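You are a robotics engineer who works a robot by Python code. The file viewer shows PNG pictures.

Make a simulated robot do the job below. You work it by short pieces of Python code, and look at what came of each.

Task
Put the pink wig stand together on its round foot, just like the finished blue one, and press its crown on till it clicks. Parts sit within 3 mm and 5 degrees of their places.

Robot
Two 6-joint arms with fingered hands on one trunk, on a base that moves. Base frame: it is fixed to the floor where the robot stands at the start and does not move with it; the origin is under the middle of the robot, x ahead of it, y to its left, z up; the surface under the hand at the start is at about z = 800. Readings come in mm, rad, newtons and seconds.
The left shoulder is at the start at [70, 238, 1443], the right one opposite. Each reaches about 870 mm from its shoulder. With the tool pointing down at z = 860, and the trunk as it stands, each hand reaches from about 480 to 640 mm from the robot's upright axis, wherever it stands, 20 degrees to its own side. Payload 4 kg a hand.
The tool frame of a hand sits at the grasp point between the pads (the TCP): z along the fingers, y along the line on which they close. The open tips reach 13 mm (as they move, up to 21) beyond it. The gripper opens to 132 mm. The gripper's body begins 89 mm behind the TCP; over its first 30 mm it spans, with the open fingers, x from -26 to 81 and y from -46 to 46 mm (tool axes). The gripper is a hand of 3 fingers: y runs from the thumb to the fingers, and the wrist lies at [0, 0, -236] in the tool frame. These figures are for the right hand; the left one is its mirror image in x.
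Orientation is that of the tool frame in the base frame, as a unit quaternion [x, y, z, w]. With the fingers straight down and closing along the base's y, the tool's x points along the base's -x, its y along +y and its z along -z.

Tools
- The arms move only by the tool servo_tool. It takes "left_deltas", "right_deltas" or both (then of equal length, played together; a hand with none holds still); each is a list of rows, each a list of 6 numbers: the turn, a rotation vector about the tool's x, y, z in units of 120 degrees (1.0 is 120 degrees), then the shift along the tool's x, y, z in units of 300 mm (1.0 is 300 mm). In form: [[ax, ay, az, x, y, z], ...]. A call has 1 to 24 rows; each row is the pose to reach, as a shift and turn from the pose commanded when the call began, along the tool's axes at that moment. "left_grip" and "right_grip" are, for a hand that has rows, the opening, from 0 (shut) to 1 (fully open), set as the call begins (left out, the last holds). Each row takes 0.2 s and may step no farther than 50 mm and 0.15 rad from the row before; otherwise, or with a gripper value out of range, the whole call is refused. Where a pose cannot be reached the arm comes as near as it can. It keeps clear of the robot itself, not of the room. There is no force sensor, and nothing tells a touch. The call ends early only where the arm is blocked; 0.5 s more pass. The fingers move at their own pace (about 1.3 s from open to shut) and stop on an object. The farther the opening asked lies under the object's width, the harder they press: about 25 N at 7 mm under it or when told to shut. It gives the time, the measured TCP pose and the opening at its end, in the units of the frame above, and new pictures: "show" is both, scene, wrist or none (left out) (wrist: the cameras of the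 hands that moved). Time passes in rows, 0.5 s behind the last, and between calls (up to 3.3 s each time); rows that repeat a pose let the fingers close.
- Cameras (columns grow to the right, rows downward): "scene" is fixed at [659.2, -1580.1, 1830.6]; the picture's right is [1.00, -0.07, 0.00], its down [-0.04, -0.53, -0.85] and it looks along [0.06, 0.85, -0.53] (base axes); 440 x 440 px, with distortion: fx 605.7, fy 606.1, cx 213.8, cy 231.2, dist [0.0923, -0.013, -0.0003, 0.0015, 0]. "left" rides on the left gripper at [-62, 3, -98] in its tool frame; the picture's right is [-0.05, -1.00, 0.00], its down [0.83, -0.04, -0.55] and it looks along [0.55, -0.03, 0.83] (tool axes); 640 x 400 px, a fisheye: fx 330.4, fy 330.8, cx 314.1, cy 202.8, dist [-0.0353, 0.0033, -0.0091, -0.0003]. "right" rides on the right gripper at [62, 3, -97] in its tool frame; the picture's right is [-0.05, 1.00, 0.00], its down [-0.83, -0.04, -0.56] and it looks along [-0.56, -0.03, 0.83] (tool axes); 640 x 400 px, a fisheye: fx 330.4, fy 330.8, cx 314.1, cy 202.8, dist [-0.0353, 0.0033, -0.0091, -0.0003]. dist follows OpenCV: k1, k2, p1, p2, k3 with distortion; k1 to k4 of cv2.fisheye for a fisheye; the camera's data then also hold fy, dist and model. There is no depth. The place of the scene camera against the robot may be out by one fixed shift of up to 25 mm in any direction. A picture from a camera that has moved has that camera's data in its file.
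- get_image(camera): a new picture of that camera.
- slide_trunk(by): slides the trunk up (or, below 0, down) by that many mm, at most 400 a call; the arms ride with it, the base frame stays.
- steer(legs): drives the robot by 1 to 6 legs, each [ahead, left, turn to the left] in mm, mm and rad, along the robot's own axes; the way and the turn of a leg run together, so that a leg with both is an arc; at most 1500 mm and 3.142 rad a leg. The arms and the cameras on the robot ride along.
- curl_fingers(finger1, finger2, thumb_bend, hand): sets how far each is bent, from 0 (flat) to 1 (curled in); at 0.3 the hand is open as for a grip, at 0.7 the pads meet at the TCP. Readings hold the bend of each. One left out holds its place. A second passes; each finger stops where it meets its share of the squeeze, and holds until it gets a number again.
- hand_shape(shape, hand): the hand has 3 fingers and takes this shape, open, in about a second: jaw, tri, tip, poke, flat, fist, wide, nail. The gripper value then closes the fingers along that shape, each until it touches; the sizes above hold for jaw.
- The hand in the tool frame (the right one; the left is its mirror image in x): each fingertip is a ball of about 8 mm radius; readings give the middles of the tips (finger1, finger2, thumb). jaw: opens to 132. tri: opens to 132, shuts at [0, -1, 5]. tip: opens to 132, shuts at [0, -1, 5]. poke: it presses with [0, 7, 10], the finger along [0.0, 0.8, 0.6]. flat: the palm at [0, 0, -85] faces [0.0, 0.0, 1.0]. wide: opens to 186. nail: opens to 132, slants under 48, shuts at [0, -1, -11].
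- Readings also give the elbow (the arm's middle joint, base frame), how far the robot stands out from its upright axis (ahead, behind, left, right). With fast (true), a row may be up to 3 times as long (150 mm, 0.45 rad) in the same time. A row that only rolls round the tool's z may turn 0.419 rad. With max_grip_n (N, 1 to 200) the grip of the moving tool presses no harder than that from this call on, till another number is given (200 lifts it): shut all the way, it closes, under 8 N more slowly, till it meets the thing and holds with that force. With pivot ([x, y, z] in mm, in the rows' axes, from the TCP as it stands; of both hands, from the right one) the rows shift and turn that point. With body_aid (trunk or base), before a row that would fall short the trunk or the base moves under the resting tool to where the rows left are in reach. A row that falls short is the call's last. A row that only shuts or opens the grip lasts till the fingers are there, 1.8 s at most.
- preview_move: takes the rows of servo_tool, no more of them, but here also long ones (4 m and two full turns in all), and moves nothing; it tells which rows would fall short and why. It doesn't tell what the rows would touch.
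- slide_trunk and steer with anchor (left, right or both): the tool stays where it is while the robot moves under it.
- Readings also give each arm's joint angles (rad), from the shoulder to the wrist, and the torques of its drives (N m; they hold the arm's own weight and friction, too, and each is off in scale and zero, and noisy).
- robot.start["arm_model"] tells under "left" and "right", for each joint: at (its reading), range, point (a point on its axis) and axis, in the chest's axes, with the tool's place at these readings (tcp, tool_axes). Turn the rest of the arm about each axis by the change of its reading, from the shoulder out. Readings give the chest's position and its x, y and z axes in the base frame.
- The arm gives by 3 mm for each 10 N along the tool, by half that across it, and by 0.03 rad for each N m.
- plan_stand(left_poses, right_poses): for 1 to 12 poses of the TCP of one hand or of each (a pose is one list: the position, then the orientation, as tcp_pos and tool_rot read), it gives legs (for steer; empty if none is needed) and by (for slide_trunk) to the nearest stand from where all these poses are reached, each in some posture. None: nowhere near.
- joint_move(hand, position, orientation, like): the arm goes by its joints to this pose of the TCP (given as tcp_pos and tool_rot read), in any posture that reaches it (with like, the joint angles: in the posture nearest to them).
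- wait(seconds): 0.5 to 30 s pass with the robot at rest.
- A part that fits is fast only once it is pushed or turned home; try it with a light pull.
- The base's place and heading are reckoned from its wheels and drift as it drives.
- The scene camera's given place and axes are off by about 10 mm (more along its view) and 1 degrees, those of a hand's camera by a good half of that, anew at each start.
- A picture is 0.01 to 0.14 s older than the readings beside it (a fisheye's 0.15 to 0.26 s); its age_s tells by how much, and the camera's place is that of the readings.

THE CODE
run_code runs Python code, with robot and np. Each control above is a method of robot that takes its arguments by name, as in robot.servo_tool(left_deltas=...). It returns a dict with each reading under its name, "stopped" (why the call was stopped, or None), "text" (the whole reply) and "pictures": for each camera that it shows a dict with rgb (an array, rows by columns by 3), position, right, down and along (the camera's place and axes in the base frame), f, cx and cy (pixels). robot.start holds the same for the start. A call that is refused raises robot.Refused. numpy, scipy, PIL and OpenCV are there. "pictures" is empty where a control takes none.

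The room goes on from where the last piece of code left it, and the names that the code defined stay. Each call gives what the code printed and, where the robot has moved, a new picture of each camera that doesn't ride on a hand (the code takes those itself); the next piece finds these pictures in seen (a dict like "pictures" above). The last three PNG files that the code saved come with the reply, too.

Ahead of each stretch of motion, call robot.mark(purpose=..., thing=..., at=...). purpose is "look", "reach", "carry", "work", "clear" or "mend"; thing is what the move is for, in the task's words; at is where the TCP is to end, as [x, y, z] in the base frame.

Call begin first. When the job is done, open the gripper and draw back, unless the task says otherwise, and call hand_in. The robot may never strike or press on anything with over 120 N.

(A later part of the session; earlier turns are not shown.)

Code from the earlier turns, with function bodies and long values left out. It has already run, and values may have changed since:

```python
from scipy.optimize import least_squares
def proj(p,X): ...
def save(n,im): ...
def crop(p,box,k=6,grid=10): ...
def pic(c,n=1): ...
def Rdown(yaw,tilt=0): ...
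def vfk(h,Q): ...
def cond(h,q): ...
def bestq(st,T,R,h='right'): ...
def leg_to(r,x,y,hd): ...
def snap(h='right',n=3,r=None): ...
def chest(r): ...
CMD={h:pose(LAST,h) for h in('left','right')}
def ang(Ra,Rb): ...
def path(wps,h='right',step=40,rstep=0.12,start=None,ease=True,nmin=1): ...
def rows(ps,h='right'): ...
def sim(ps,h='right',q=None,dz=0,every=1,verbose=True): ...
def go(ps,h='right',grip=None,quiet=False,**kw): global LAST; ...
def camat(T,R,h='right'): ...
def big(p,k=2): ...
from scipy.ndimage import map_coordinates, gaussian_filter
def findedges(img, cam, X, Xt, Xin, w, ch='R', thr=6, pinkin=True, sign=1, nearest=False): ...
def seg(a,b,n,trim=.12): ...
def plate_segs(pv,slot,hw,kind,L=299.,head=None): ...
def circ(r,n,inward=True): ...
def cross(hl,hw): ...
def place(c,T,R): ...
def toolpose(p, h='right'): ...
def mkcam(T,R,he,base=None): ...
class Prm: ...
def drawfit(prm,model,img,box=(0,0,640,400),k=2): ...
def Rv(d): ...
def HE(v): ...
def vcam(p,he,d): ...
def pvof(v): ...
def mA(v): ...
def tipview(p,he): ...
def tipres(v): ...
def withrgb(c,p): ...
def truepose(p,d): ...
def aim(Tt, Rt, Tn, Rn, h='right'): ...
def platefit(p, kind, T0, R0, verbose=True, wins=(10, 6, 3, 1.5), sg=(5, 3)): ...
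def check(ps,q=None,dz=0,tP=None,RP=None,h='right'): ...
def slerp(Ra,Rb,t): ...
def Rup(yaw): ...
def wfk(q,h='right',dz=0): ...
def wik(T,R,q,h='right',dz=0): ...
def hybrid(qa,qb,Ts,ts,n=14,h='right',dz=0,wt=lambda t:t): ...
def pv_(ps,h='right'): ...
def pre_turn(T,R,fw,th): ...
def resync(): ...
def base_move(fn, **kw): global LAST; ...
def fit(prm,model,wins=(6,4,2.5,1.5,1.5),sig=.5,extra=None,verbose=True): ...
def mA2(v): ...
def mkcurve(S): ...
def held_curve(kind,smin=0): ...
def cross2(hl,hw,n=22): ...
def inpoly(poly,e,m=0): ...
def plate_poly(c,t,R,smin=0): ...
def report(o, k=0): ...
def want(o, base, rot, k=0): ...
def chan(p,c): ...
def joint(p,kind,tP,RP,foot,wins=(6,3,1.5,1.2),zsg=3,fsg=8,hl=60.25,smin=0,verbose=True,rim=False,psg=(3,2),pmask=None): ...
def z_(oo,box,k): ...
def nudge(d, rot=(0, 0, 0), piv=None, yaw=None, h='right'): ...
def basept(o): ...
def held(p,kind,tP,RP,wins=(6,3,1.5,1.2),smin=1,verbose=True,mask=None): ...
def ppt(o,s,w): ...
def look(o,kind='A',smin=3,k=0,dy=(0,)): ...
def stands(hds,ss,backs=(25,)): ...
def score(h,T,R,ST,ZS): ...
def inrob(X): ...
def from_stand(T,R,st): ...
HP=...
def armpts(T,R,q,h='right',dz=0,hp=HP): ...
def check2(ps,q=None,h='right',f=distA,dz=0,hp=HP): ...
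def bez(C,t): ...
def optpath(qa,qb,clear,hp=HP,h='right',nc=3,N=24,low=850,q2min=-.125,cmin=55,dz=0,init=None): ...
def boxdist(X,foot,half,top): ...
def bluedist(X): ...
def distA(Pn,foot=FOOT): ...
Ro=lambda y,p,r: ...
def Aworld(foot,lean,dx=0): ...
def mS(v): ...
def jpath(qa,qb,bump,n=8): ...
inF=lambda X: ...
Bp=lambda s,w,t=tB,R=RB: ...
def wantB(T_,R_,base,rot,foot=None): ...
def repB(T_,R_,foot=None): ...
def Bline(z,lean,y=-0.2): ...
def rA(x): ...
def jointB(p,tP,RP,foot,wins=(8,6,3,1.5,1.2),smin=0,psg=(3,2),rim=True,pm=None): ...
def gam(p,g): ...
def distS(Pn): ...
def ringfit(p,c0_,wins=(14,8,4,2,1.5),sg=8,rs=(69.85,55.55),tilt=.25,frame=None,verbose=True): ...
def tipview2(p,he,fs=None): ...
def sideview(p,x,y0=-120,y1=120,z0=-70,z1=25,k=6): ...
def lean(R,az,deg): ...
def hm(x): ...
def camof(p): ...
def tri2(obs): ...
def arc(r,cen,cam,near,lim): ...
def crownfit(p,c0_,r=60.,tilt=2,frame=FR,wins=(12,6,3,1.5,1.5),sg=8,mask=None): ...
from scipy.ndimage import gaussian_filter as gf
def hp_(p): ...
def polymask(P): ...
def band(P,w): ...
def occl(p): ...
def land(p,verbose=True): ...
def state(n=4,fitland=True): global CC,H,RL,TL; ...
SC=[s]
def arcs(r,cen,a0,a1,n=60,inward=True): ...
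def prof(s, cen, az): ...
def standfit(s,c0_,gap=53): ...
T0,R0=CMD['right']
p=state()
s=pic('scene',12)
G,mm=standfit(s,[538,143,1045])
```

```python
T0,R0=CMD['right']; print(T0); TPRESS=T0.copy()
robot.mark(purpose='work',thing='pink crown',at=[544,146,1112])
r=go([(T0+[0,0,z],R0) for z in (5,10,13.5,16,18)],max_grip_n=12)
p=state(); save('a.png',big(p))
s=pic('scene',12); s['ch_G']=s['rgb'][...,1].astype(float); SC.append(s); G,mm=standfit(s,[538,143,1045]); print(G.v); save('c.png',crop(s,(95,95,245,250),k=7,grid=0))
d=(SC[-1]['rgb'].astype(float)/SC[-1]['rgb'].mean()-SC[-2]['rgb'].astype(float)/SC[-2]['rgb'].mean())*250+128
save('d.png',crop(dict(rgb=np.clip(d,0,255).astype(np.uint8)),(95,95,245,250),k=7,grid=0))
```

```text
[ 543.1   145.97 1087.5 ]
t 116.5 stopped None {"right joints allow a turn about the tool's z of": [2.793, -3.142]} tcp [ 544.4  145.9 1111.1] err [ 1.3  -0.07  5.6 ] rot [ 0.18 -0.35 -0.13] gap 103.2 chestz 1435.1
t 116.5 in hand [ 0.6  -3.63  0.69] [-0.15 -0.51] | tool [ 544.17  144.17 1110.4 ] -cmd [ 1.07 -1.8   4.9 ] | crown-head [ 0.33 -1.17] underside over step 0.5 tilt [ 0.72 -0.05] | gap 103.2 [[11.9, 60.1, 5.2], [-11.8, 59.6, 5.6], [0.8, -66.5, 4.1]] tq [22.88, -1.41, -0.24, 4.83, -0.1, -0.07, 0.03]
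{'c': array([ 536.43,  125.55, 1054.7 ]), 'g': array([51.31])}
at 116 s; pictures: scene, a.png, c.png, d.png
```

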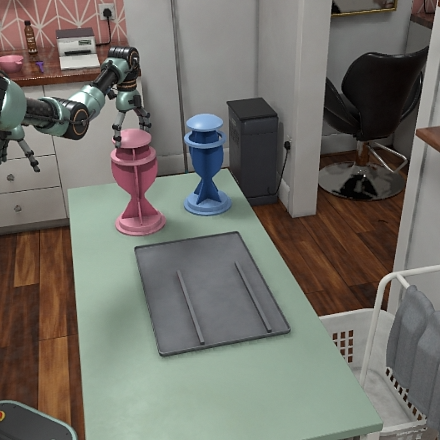

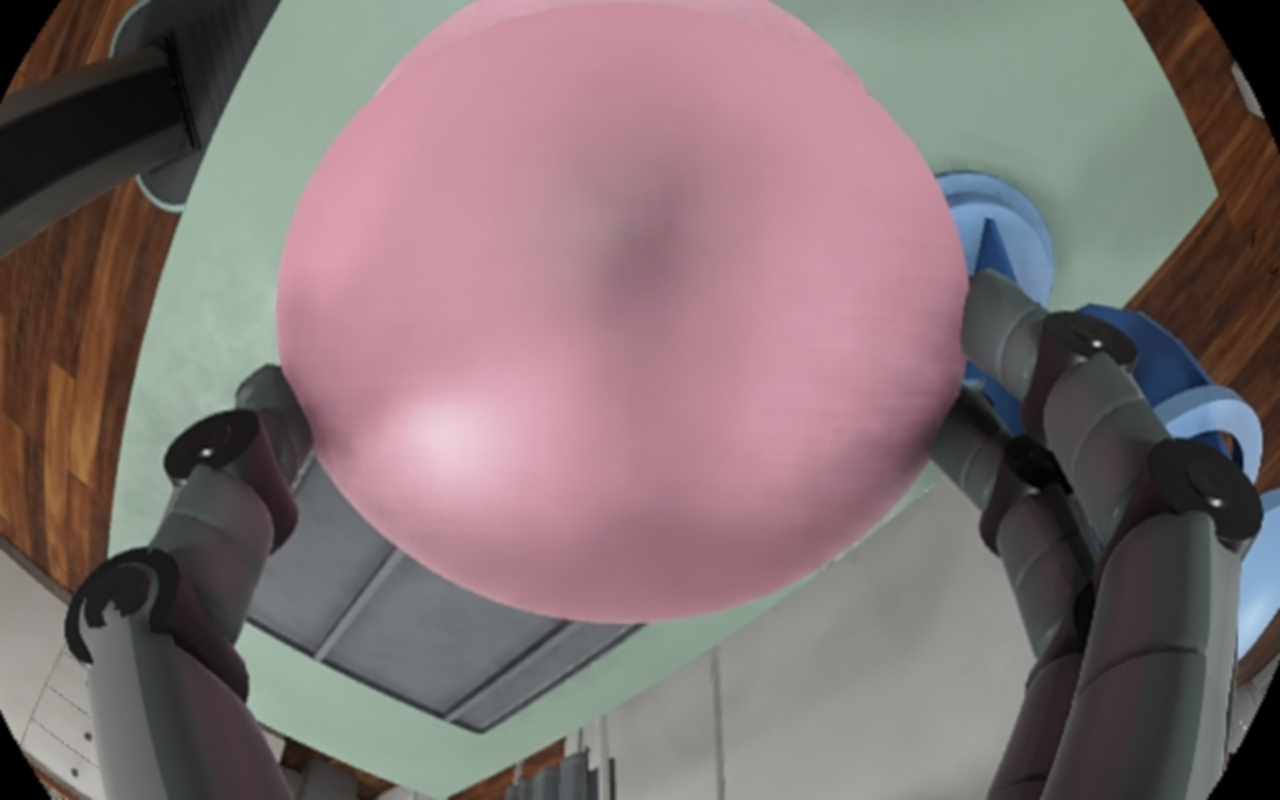

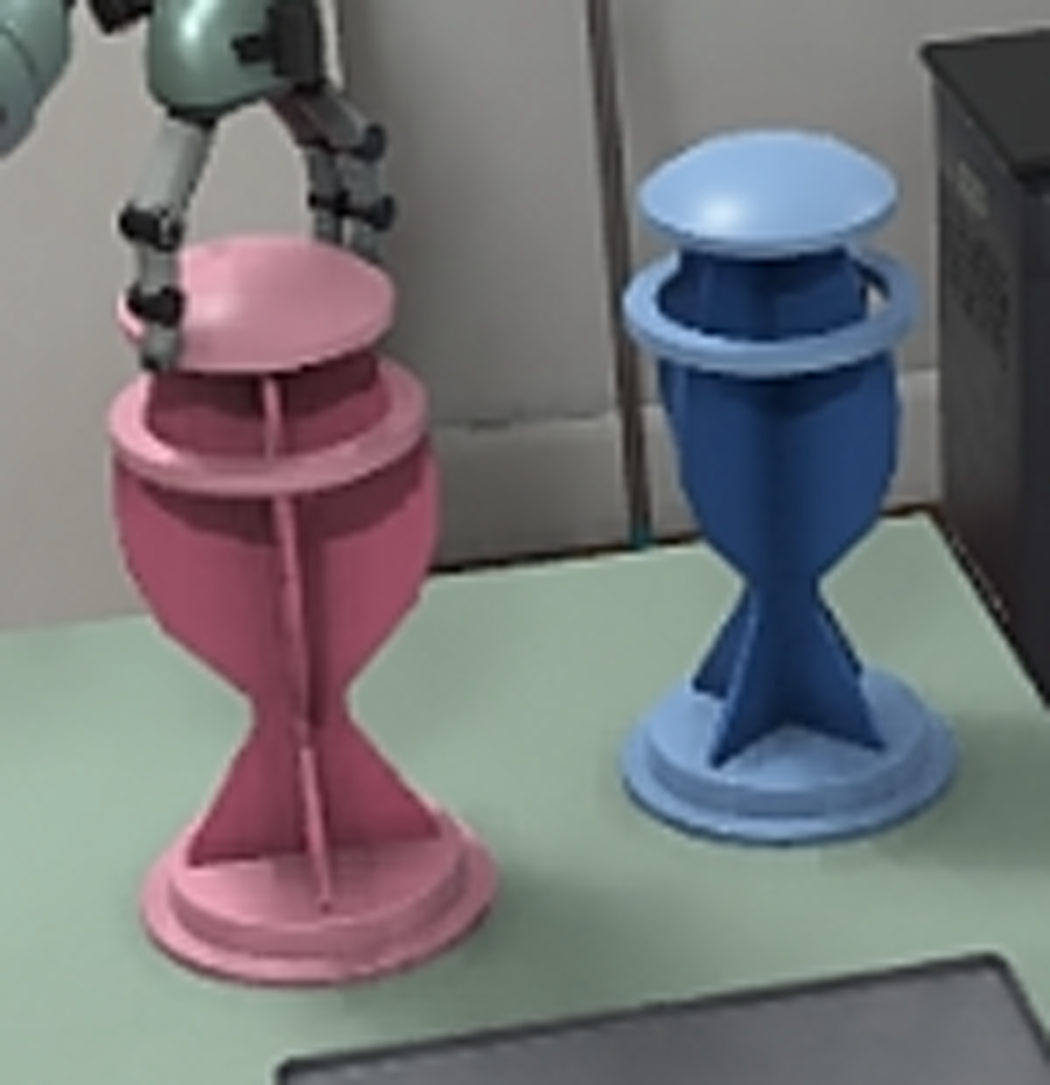

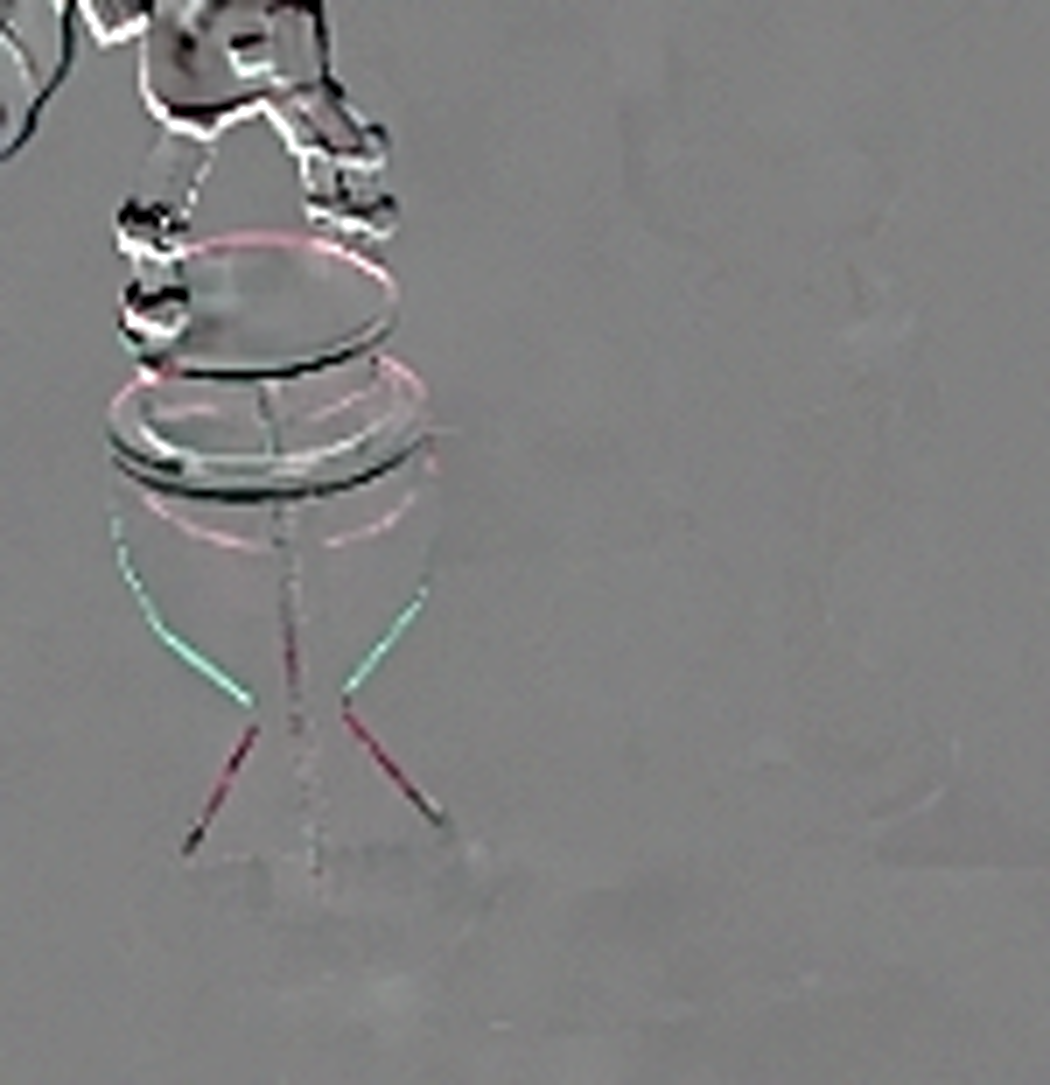

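```python
def shift(a,b,box,ch=1):
    x0,y0,x1,y1=box; A=gf(a['rgb'][...,ch].astype(float),.7); B=gf(b['rgb'][...,ch].astype(float),.7); yy,xx=np.mgrid[y0:y1,x0:x1]
    f=lambda x:(map_coordinates(B,[yy+x[1],xx+x[0]],order=3)*(1+x[2])+x[3]*10-A[yy,xx]).ravel()
    return least_squares(f,[.01,.01,0,0],loss='soft_l1',f_scale=4).x[:2]
boxes=dict(crown=(124,126,146,151),ring=(120,157,152,168),plateB=(112,176,156,212),foot=(112,226,168,238),blue=(184,110,226,150))
for i in range(1,len(SC)):
    print(i,{k:(shift(SC[0],SC[i],b)*[3.1,-3.55]).round(2).tolist() for k,b in boxes.items()})
```

```text
1 {'crown': [0.0, -0.01], 'ring': [0.01, 0.14], 'plateB': [0.05, 0.04], 'foot': [0.01, 0.0], 'blue': [0.01, 0.0]}
2 {'crown': [0.06, -0.94], 'ring': [0.05, 0.19], 'plateB': [-0.02, 0.07], 'foot': [-0.01, 0.0], 'blue': [-0.01, 0.0]}
3 {'crown': [0.54, 1.93], 'ring': [0.03, 2.73], 'plateB': [-0.03, 2.43], 'foot': [-0.06, 0.07], 'blue': [0.01, 0.01]}
at 116 s; pictures: none, as the robot has not moved
```

```python
T0,R0=CMD['right']
robot.mark(purpose='work',thing='pink crown',at=[544,146,1108])
r=go([(TPRESS+[0,0,z],R0) for z in (15,12,9,7)])
p=state()
s=pic('scene',12); s['ch_G']=s['rgb'][...,1].astype(float); SC.append(s); G,mm=standfit(s,[538,143,1045]); print(G.v); save('c.png',crop(s,(95,95,245,250),k=7,grid=0))
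print({k:(shift(SC[0],s,b)*[3.1,-3.55]).round(2).tolist() for k,b in boxes.items()})
```

```text
t 117.4 stopped None {"right joints allow a turn about the tool's z of": [2.793, -3.142]} tcp [ 543.4  145.1 1106.9] err [ 0.3  -0.87 12.4 ] rot [ 0.29 -0.39 -0.13] gap 103.3 chestz 1435.3
t 117.4 in hand [ 0.64 -3.56  0.2 ] [-0.01 -0.8 ] | tool [ 543.27  144.75 1108.4 ] -cmd [ 0.17 -1.22 13.9 ] | crown-head [-0.56 -0.51] underside over step -1.0 tilt [ 0.92 -0.27] | gap 103.3 [[11.9, 60.1, 5.2], [-11.8, 59.6, 5.6], [0.5, -66.6, 3.9]] tq [15.47, -1.43, -0.52, 2.32, -0.07, 0.12, 0.01]
{'c': array([ 535.96,  124.1 , 1053.  ]), 'g': array([50.76])}
{'crown': [0.02, -1.21], 'ring': [0.02, -0.1], 'plateB': [-0.12, -0.09], 'foot': [-0.01, -0.01], 'blue': [0.02, -0.0]}
at 117 s; pictures: scene, c.png
```

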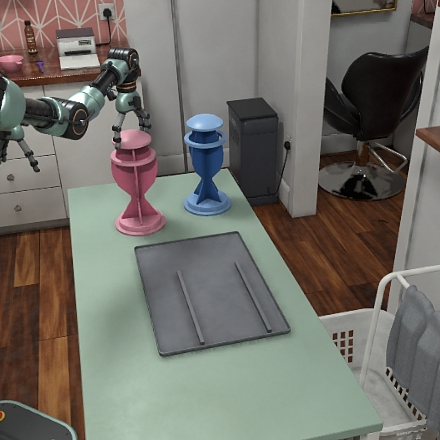

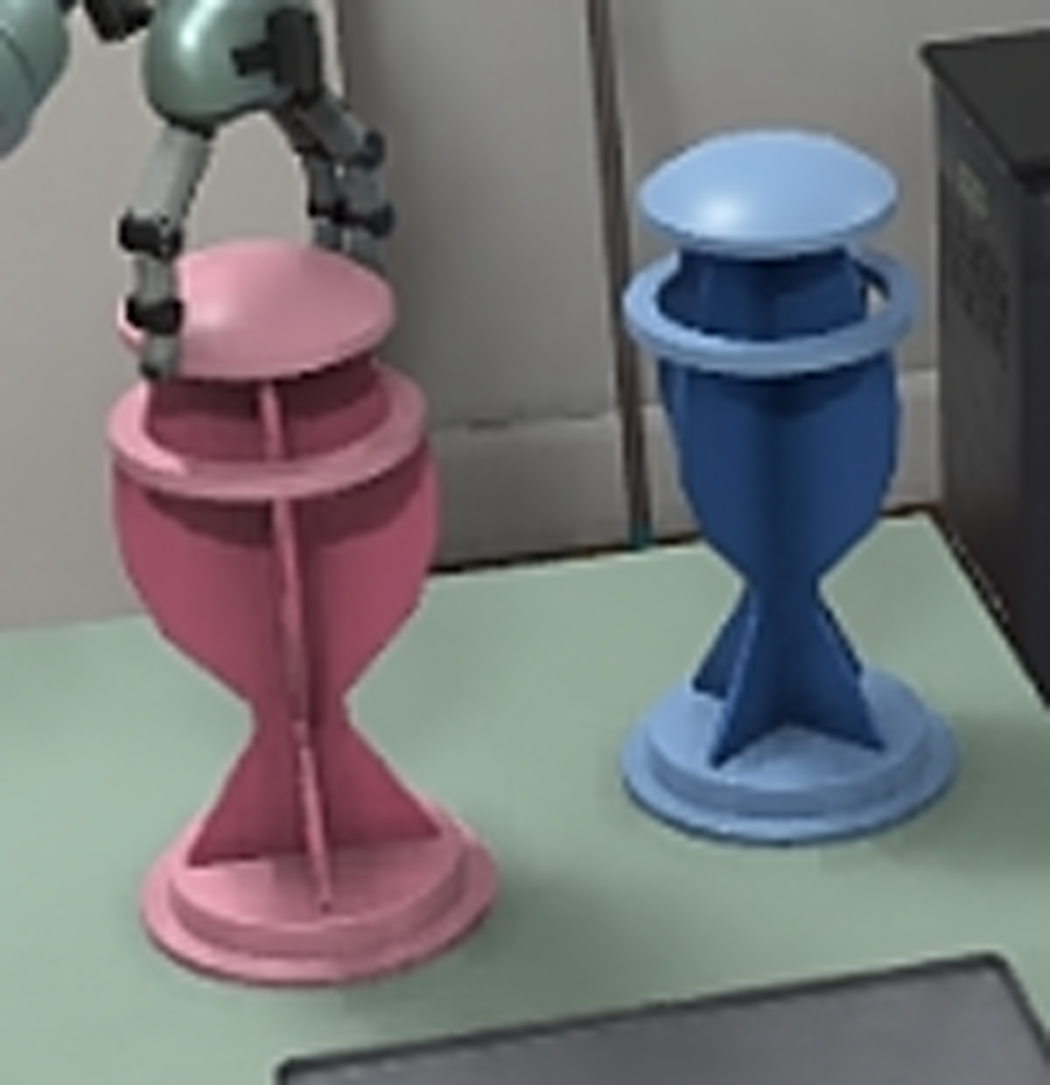

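```python
T0,R0=CMD['right']
Tn=TPRESS+[0,0,12.5]
end=(np.array([500,35,1150.]),lean(Rdown(-38),58,14))
ps=[(Tn,R0)]*3+path([(Tn+[0,0,42],R0),(np.array([532,118,1156.]),lean(R0,58,4)),end],step=34,start=(Tn,R0))
RH4=np.vstack([HP[8:],[[0,-84,0,10],[12,84,0,10],[-12,84,0,10],[0,-80,-30,12],[12,80,-30,12],[-12,80,-30,12]]])
def dcrown(Pn):
    rr=np.hypot(Pn[:,0]-541,Pn[:,1]-143); prof_=np.array([[0,1127],[20,1125],[40,1119],[60,1109],[60,1100],[70,1058],[73,1000]],float)
    Q=np.vstack([np.linspace(a,b,20) for a,b in zip(prof_,prof_[1:])])
    return (np.hypot(rr[:,None]-Q[:,0],Pn[:,2,None]-Q[:,1]).min(1)-Pn[:,3]).min()
check2(ps,f=dcrown,hp=RH4); t_=pv_([(Tn,R0)]+ps); print(t_)
```

```text
0 [ 543.  146. 1100.] [ 0.99 -0.13  0.82 -0.07 -1.82  0.19] e0.0 c89 dq0.07 clear 10 low 1090
1 [ 543.  146. 1100.] [ 0.99 -0.13  0.82 -0.07 -1.82  0.19] e0.0 c89 dq0.00 clear 10 low 1090
2 [ 543.  146. 1100.] [ 0.99 -0.13  0.82 -0.07 -1.82  0.19] e0.0 c89 dq0.00 clear 10 low 1090
3 [ 543.  146. 1117.] [ 1.01 -0.13  0.84 -0.07 -1.86  0.19] e0.0 c91 dq0.04 clear 12 low 1106
4 [ 541.  142. 1148.] [ 1.01 -0.13  0.95 -0.07 -1.95  0.18] e0.0 c106 dq0.11 clear 35 low 1137
5 [ 530.  112. 1156.] [ 0.84 -0.14  1.29 -0.11 -2.01  0.15] e14.2 c148 dq0.34 clear 36 low 1139
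6 [ 518.   81. 1155.] [ 0.7  -0.15  1.56 -0.14 -2.01  0.09] e29.7 c177 dq0.27 clear 34 low 1133
7 [ 506.   50. 1153.] [ 0.57 -0.16  1.77 -0.16 -2.01  0.04] e37.7 c197 dq0.22 clear 36 low 1125
8 [ 500.   35. 1150.] [ 0.51 -0.16  1.87 -0.17 -2.01  0.02] e38.4 c203 dq0.10 clear 38 low 1119
right hand would fall short: row 7, 8, 9, 10 (row 7: joint 5 at its end (1 is at the shoulder); short by 21.0 mm and 0.035 rad; the last pose is in reach with the trunk moved by 50.0 mm; with body_aid the robot looks for a place from which the rows are in reach)
at 117 s; pictures: scene
```

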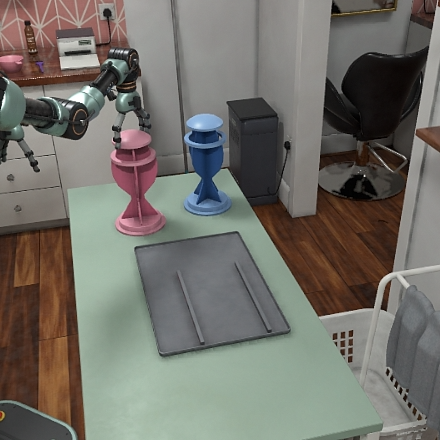

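```python
end=(np.array([680,-10,1135.]),lean(Rdown(-40),45,8))
ps=[(Tn,R0)]*3+path([(Tn+[0,0,36],R0),(np.array([585,110,1152.]),lean(R0,50,3)),end],step=38,start=(Tn,R0))
check2(ps,f=dcrown,hp=RH4); t_=pv_([(Tn,R0)]+ps); print(t_)
if t_.startswith('every'):
    robot.mark(purpose='clear',thing='pink crown',at=[680,-10,1138])
    r=go([(Tn-[0,0,2],R0),(Tn,R0)])
    r=go(ps,grip=0.82)
    s=pic('scene',12); s['ch_G']=s['rgb'][...,1].astype(float); SC.append(s); G,mm=standfit(s,[538,143,1045]); print(G.v); save('c.png',crop(s,(95,95,245,250),k=7,grid=0))
    print({k:(shift(SC[0],s,b)*[3.1,-3.55]).round(2).tolist() for k,b in boxes.items()})
```

```text
0 [ 543.  146. 1100.] [ 0.99 -0.13  0.82 -0.07 -1.82  0.19] e0.0 c89 dq0.07 clear 10 low 1090
1 [ 543.  146. 1100.] [ 0.99 -0.13  0.82 -0.07 -1.82  0.19] e0.0 c89 dq0.00 clear 10 low 1090
2 [ 543.  146. 1100.] [ 0.99 -0.13  0.82 -0.07 -1.82  0.19] e0.0 c89 dq0.00 clear 10 low 1090
3 [ 543.  146. 1118.] [ 1.01 -0.13  0.85 -0.07 -1.86  0.19] e0.0 c92 dq0.04 clear 12 low 1108
4 [ 554.  137. 1145.] [ 1.01 -0.11  0.93 -0.06 -1.94  0.17] e0.0 c104 dq0.09 clear 31 low 1134
5 [ 581.  114. 1152.] [ 0.97 -0.04  1.05 -0.03 -1.97  0.12] e0.0 c119 dq0.11 clear 42 low 1138
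6 [ 606.   88. 1152.] [ 0.91  0.02  1.15  0.01 -1.99  0.08] e0.0 c132 dq0.11 clear 59 low 1135
7 [ 629.   62. 1151.] [ 0.87  0.1   1.23  0.06 -2.    0.06] e0.0 c142 dq0.08 clear 78 low 1132
8 [ 651.   33. 1147.] [ 0.82  0.18  1.29  0.13 -2.    0.04] e0.0 c148 dq0.08 clear 100 low 1127
9 [ 671.    5. 1140.] [ 0.77  0.26  1.35  0.21 -1.99  0.03] e0.0 c153 dq0.08 clear 123 low 1119
10 [ 680.  -10. 1135.] [ 0.73  0.31  1.38  0.25 -1.98  0.02] e0.0 c156 dq0.04 clear 135 low 1113
right hand would fall short: row 9, 10 (row 9: joint 5 at its end (1 is at the shoulder); short by 13.0 mm and 0.0 rad; another posture of the arm reaches the last pose; with body_aid the robot looks for a place from which the rows are in reach)
at 117 s; pictures: scene
```

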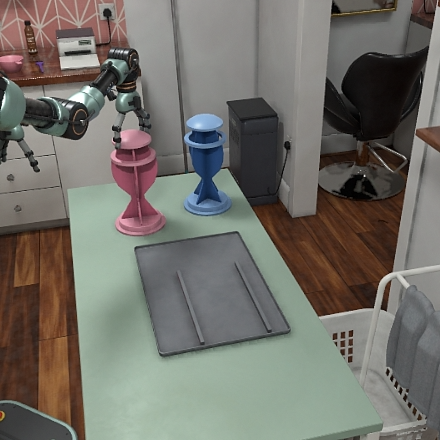

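```python
end=(np.array([700,-5,1118.]),lean(Rdown(-40),45,7))
ps=[(Tn,R0)]*3+path([(Tn+[0,0,32],R0),(np.array([588,113,1144.]),lean(R0,50,3)),end],step=38,start=(Tn,R0))
check2(ps,f=dcrown,hp=RH4); t_=pv_([(Tn,R0)]+ps); print(t_,[round(np.hypot(*(T[:2]-np.array([768,229])))) for T,R in ps])
if t_.startswith('every'):
    robot.mark(purpose='clear',thing='pink crown',at=[700,-5,1122])
    r=go([(Tn-[0,0,2],R0),(Tn,R0)])
    r=go(ps,grip=0.82)
    s=pic('scene',12); s['ch_G']=s['rgb'][...,1].astype(float); SC.append(s); G,mm=standfit(s,[538,143,1045]); print(G.v); save('c.png',crop(s,(95,95,245,250),k=7,grid=0))
    print({k:(shift(SC[0],s,b)*[3.1,-3.55]).round(2).tolist() for k,b in boxes.items()})
```

```text
0 [ 543.  146. 1100.] [ 0.99 -0.13  0.82 -0.07 -1.82  0.19] e0.0 c89 dq0.07 clear 10 low 1090
1 [ 543.  146. 1100.] [ 0.99 -0.13  0.82 -0.07 -1.82  0.19] e0.0 c89 dq0.00 clear 10 low 1090
2 [ 543.  146. 1100.] [ 0.99 -0.13  0.82 -0.07 -1.82  0.19] e0.0 c89 dq0.00 clear 10 low 1090
3 [ 543.  146. 1118.] [ 1.01 -0.13  0.85 -0.07 -1.86  0.19] e0.0 c92 dq0.04 clear 12 low 1108
4 [ 560.  134. 1141.] [ 1.   -0.09  0.94 -0.06 -1.92  0.16] e0.0 c104 dq0.09 clear 27 low 1129
5 [ 589.  112. 1144.] [ 0.96 -0.03  1.03 -0.02 -1.94  0.11] e0.0 c117 dq0.09 clear 37 low 1130
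6 [ 616.   88. 1143.] [ 0.92  0.04  1.11  0.02 -1.95  0.08] e0.0 c127 dq0.08 clear 57 low 1127
7 [ 643.   62. 1141.] [ 0.88  0.12  1.16  0.08 -1.95  0.04] e0.0 c133 dq0.08 clear 85 low 1123
8 [ 667.   36. 1135.] [ 0.85  0.2   1.19  0.14 -1.94  0.02] e0.0 c136 dq0.08 clear 109 low 1116
9 [ 690.    9. 1125.] [ 0.81  0.27  1.22  0.2  -1.92 -0.01] e0.0 c138 dq0.08 clear 125 low 1105
10 [ 700.   -5. 1118.] [ 0.78  0.31  1.23  0.24 -1.9  -0.02] e0.0 c139 dq0.04 clear 129 low 1098
every row is in reach [240, 240, 240, 240, 229, 214, 207, 209, 218, 234, 244]
t 118.0 stopped None {"right joints allow a turn about the tool's z of": [2.793, -3.142]} tcp [ 544.6  145.2 1107.9] err [ 1.5  -0.77  7.9 ] rot [ 0.18 -0.35 -0.13] gap 103.3 chestz 1435.7
t 122.7 stopped None {"right joints allow a turn about the tool's z of": [2.967, -2.967]} tcp [ 701.    -5.4 1125.5] err [ 1.  -0.4  7.5] rot [-0.01  0.1   0.05] gap 150.9 chestz 1435.5
{'c': array([ 536.4 ,  142.81, 1044.52]), 'g': array([51.98])}
{'crown': [-0.01, -2.16], 'ring': [-0.29, -0.63], 'plateB': [-0.26, 0.23], 'foot': [-0.02, 0.03], 'blue': [-0.05, 0.03]}
at 123 s; pictures: scene, c.png
```

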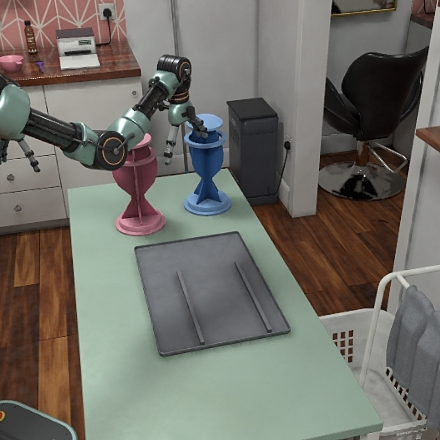

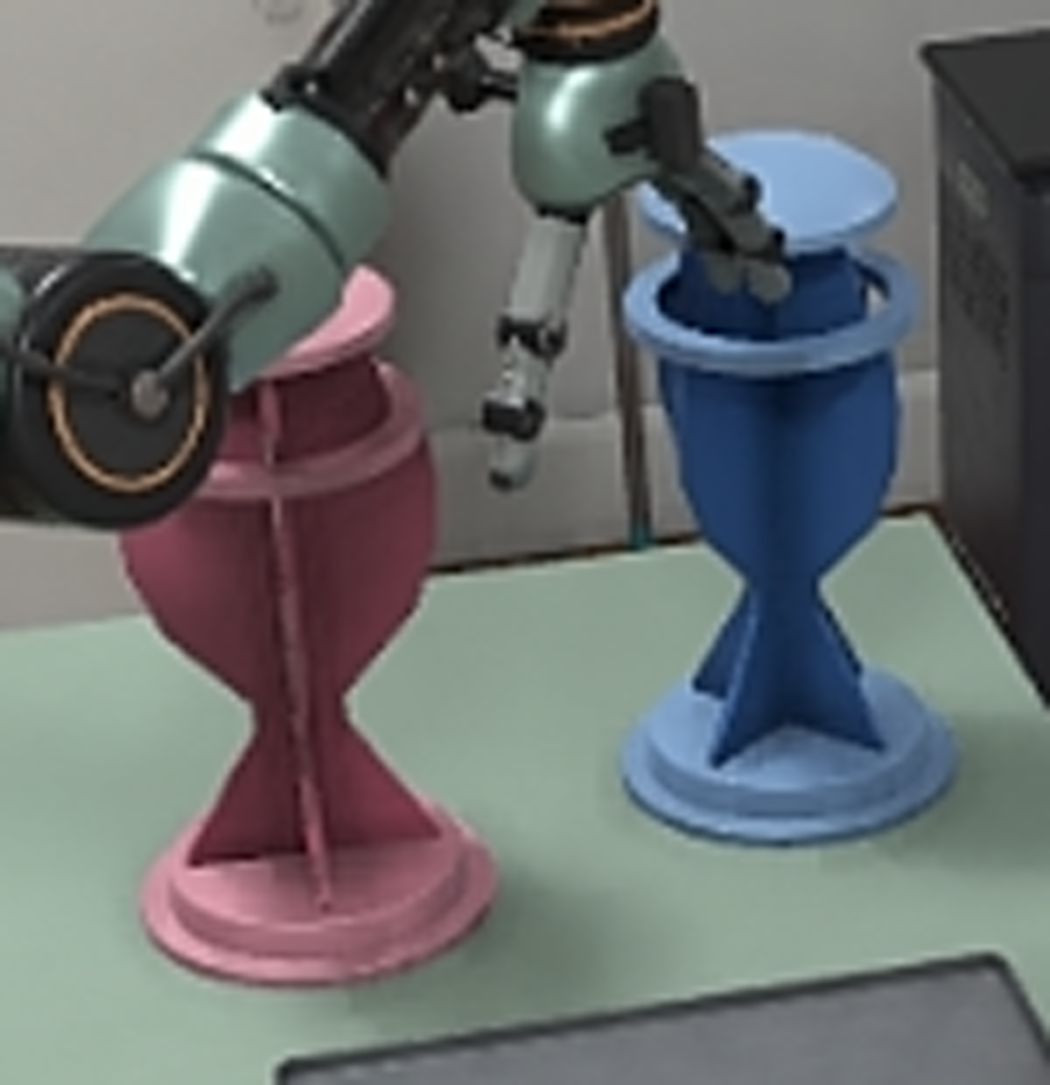

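```python
s=pic('scene',16)
bx=dict(crown=(143,139,153,149),ring=(138,153,158,168),plateB=(114,178,156,212),foot=(112,226,168,238),blue=(184,140,226,200))
print({k:(shift(SC[4],s,b)*[3.1,-3.55]).round(2).tolist() for k,b in bx.items()})
save('a.png',np.hstack([crop(SC[4],(105,120,175,245),k=8,grid=0),crop(s,(105,120,175,245),k=8,grid=0)]))
l=pic('left',2); r_=pic('right',2); save('b.png',np.vstack([l['rgb'],r_['rgb']]))
s0=robot.start['pictures']['scene']; save('c.png',np.hstack([big(s0,2),big(s,2)]))
print('blue since the start',(shift(s0,s,(186,150,230,215))*[3.1,-3.55]).round(2), 'tray',(shift(s0,s,(270,320,295,340))*[3.1,-3.55]).round(2))
```

```text
{'crown': [-1.11, 2.58], 'ring': [-3.07, -2.68], 'plateB': [-0.2, 0.31], 'foot': [-0.01, 0.05], 'blue': [-0.1, -0.03]}
blue since the start [-0.39 -0.13] tray [ 0.83 -1.64]
at 123 s; pictures: a.png, b.png, c.png
```

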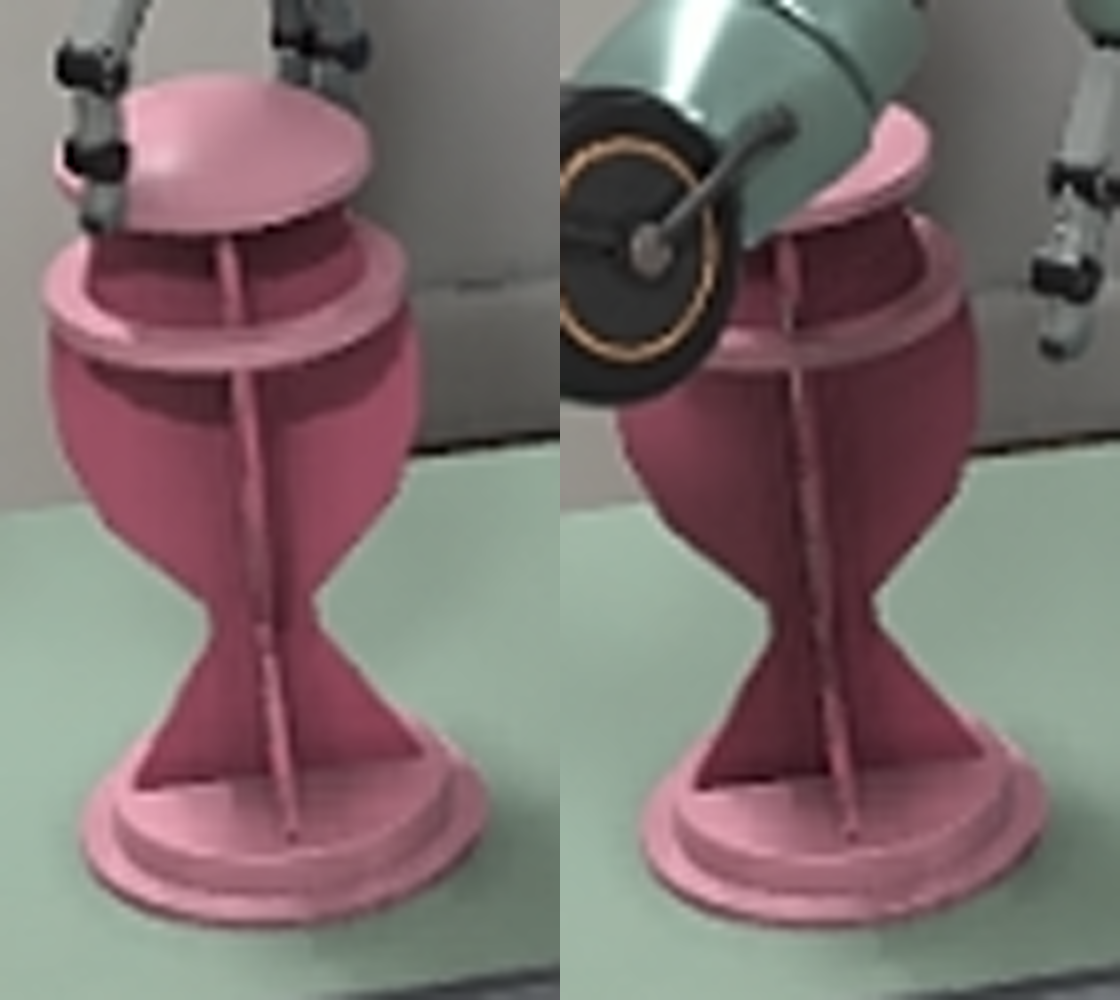

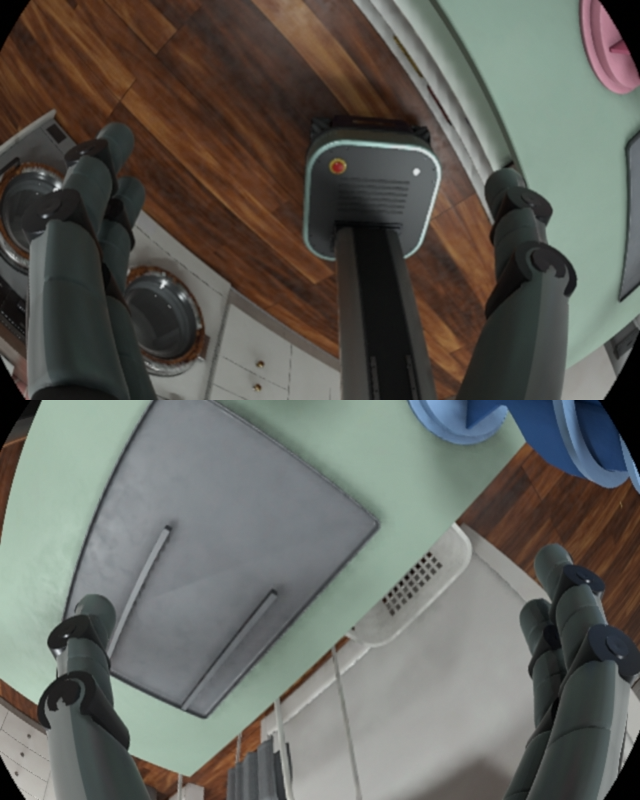

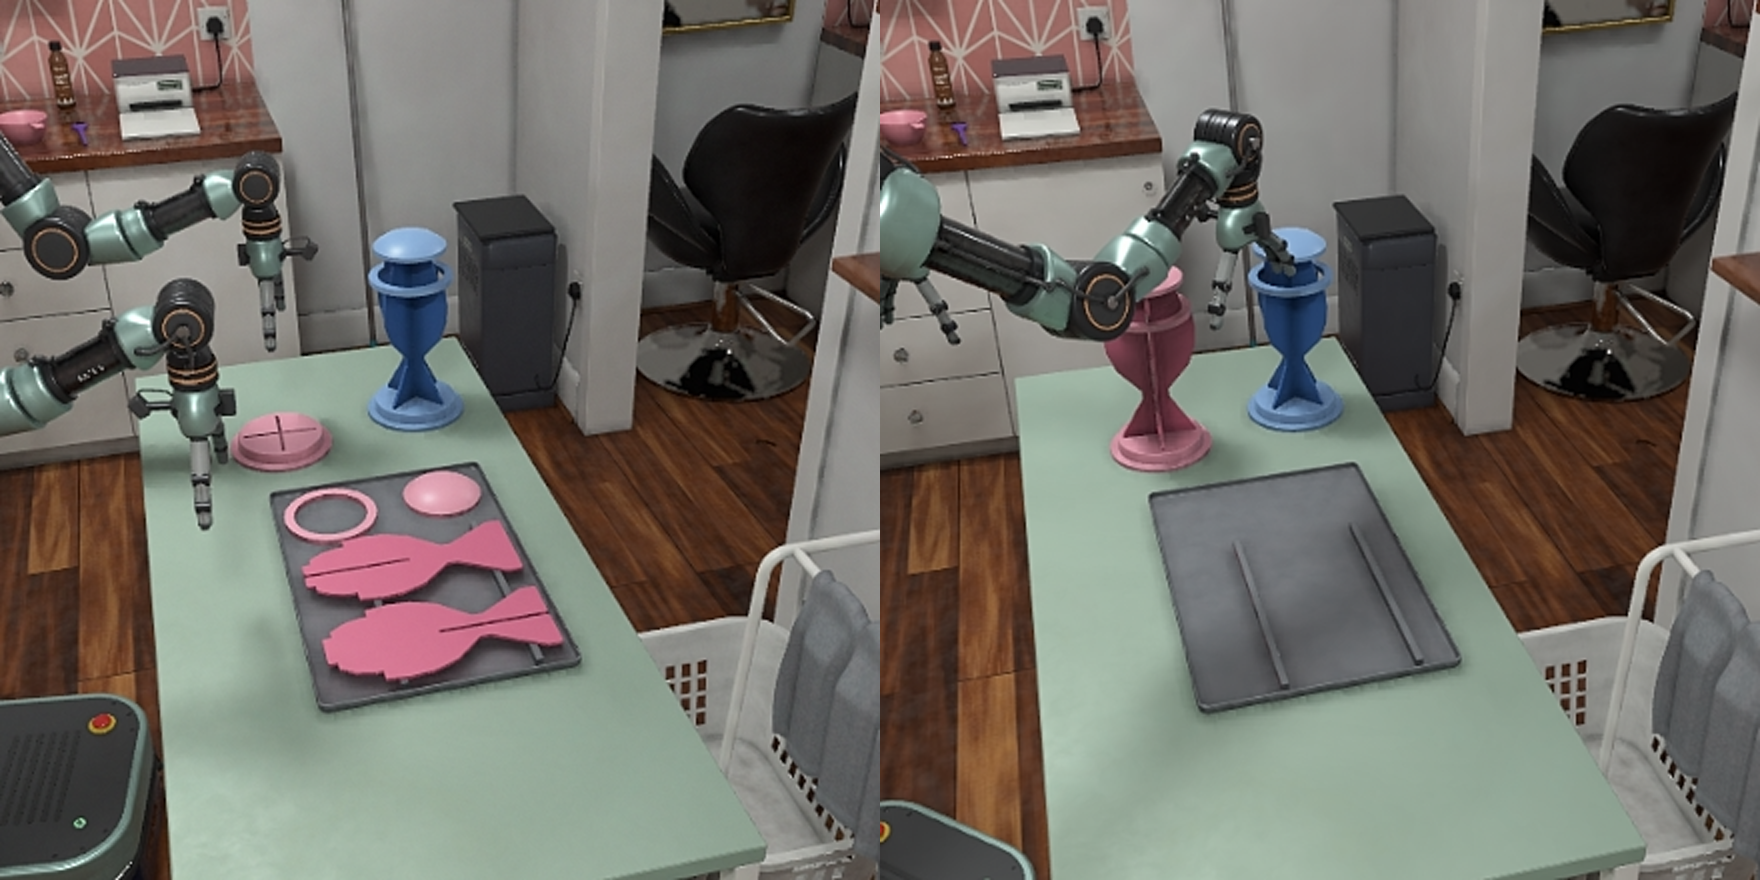

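```python
s['ch_G']=s['rgb'][...,1].astype(float)
c_=np.array([536.0,130.,1050.2])
for nm,cv in (('crown lower edge',arcs(60,c_+[0,0,51],-68,-42,14)),('ring lower edge',arcs(69.85,c_,-78,-45,14)),('ring lower edge left',arcs(69.85,c_,-115,-97,8)),('ring inner edge',arcs(55.55,c_+[0,0,9.5],-74,-40,14,False))):
    o_=[]
    for im in (SC[4],s):
        e,n,ok=findedges(im,im,*cv,1.5,ch='G',pinkin=False,thr=3); o_.append(np.median(((e-proj(im,cv[0]))*n).sum(1)[ok])*3.5)
    print(nm,np.round(o_,2),'change mm %.2f'%(o_[1]-o_[0]))
```

```text
crown lower edge [0.97 0.99] change mm 0.02
ring lower edge [-0.13  0.09] change mm 0.22
ring lower edge left [0.15 0.41] change mm 0.27
ring inner edge [-0.15 -0.17] change mm -0.02
at 123 s; pictures: none, as the robot has not moved
```

Request:
hand_in()

```text
Handed in.
```

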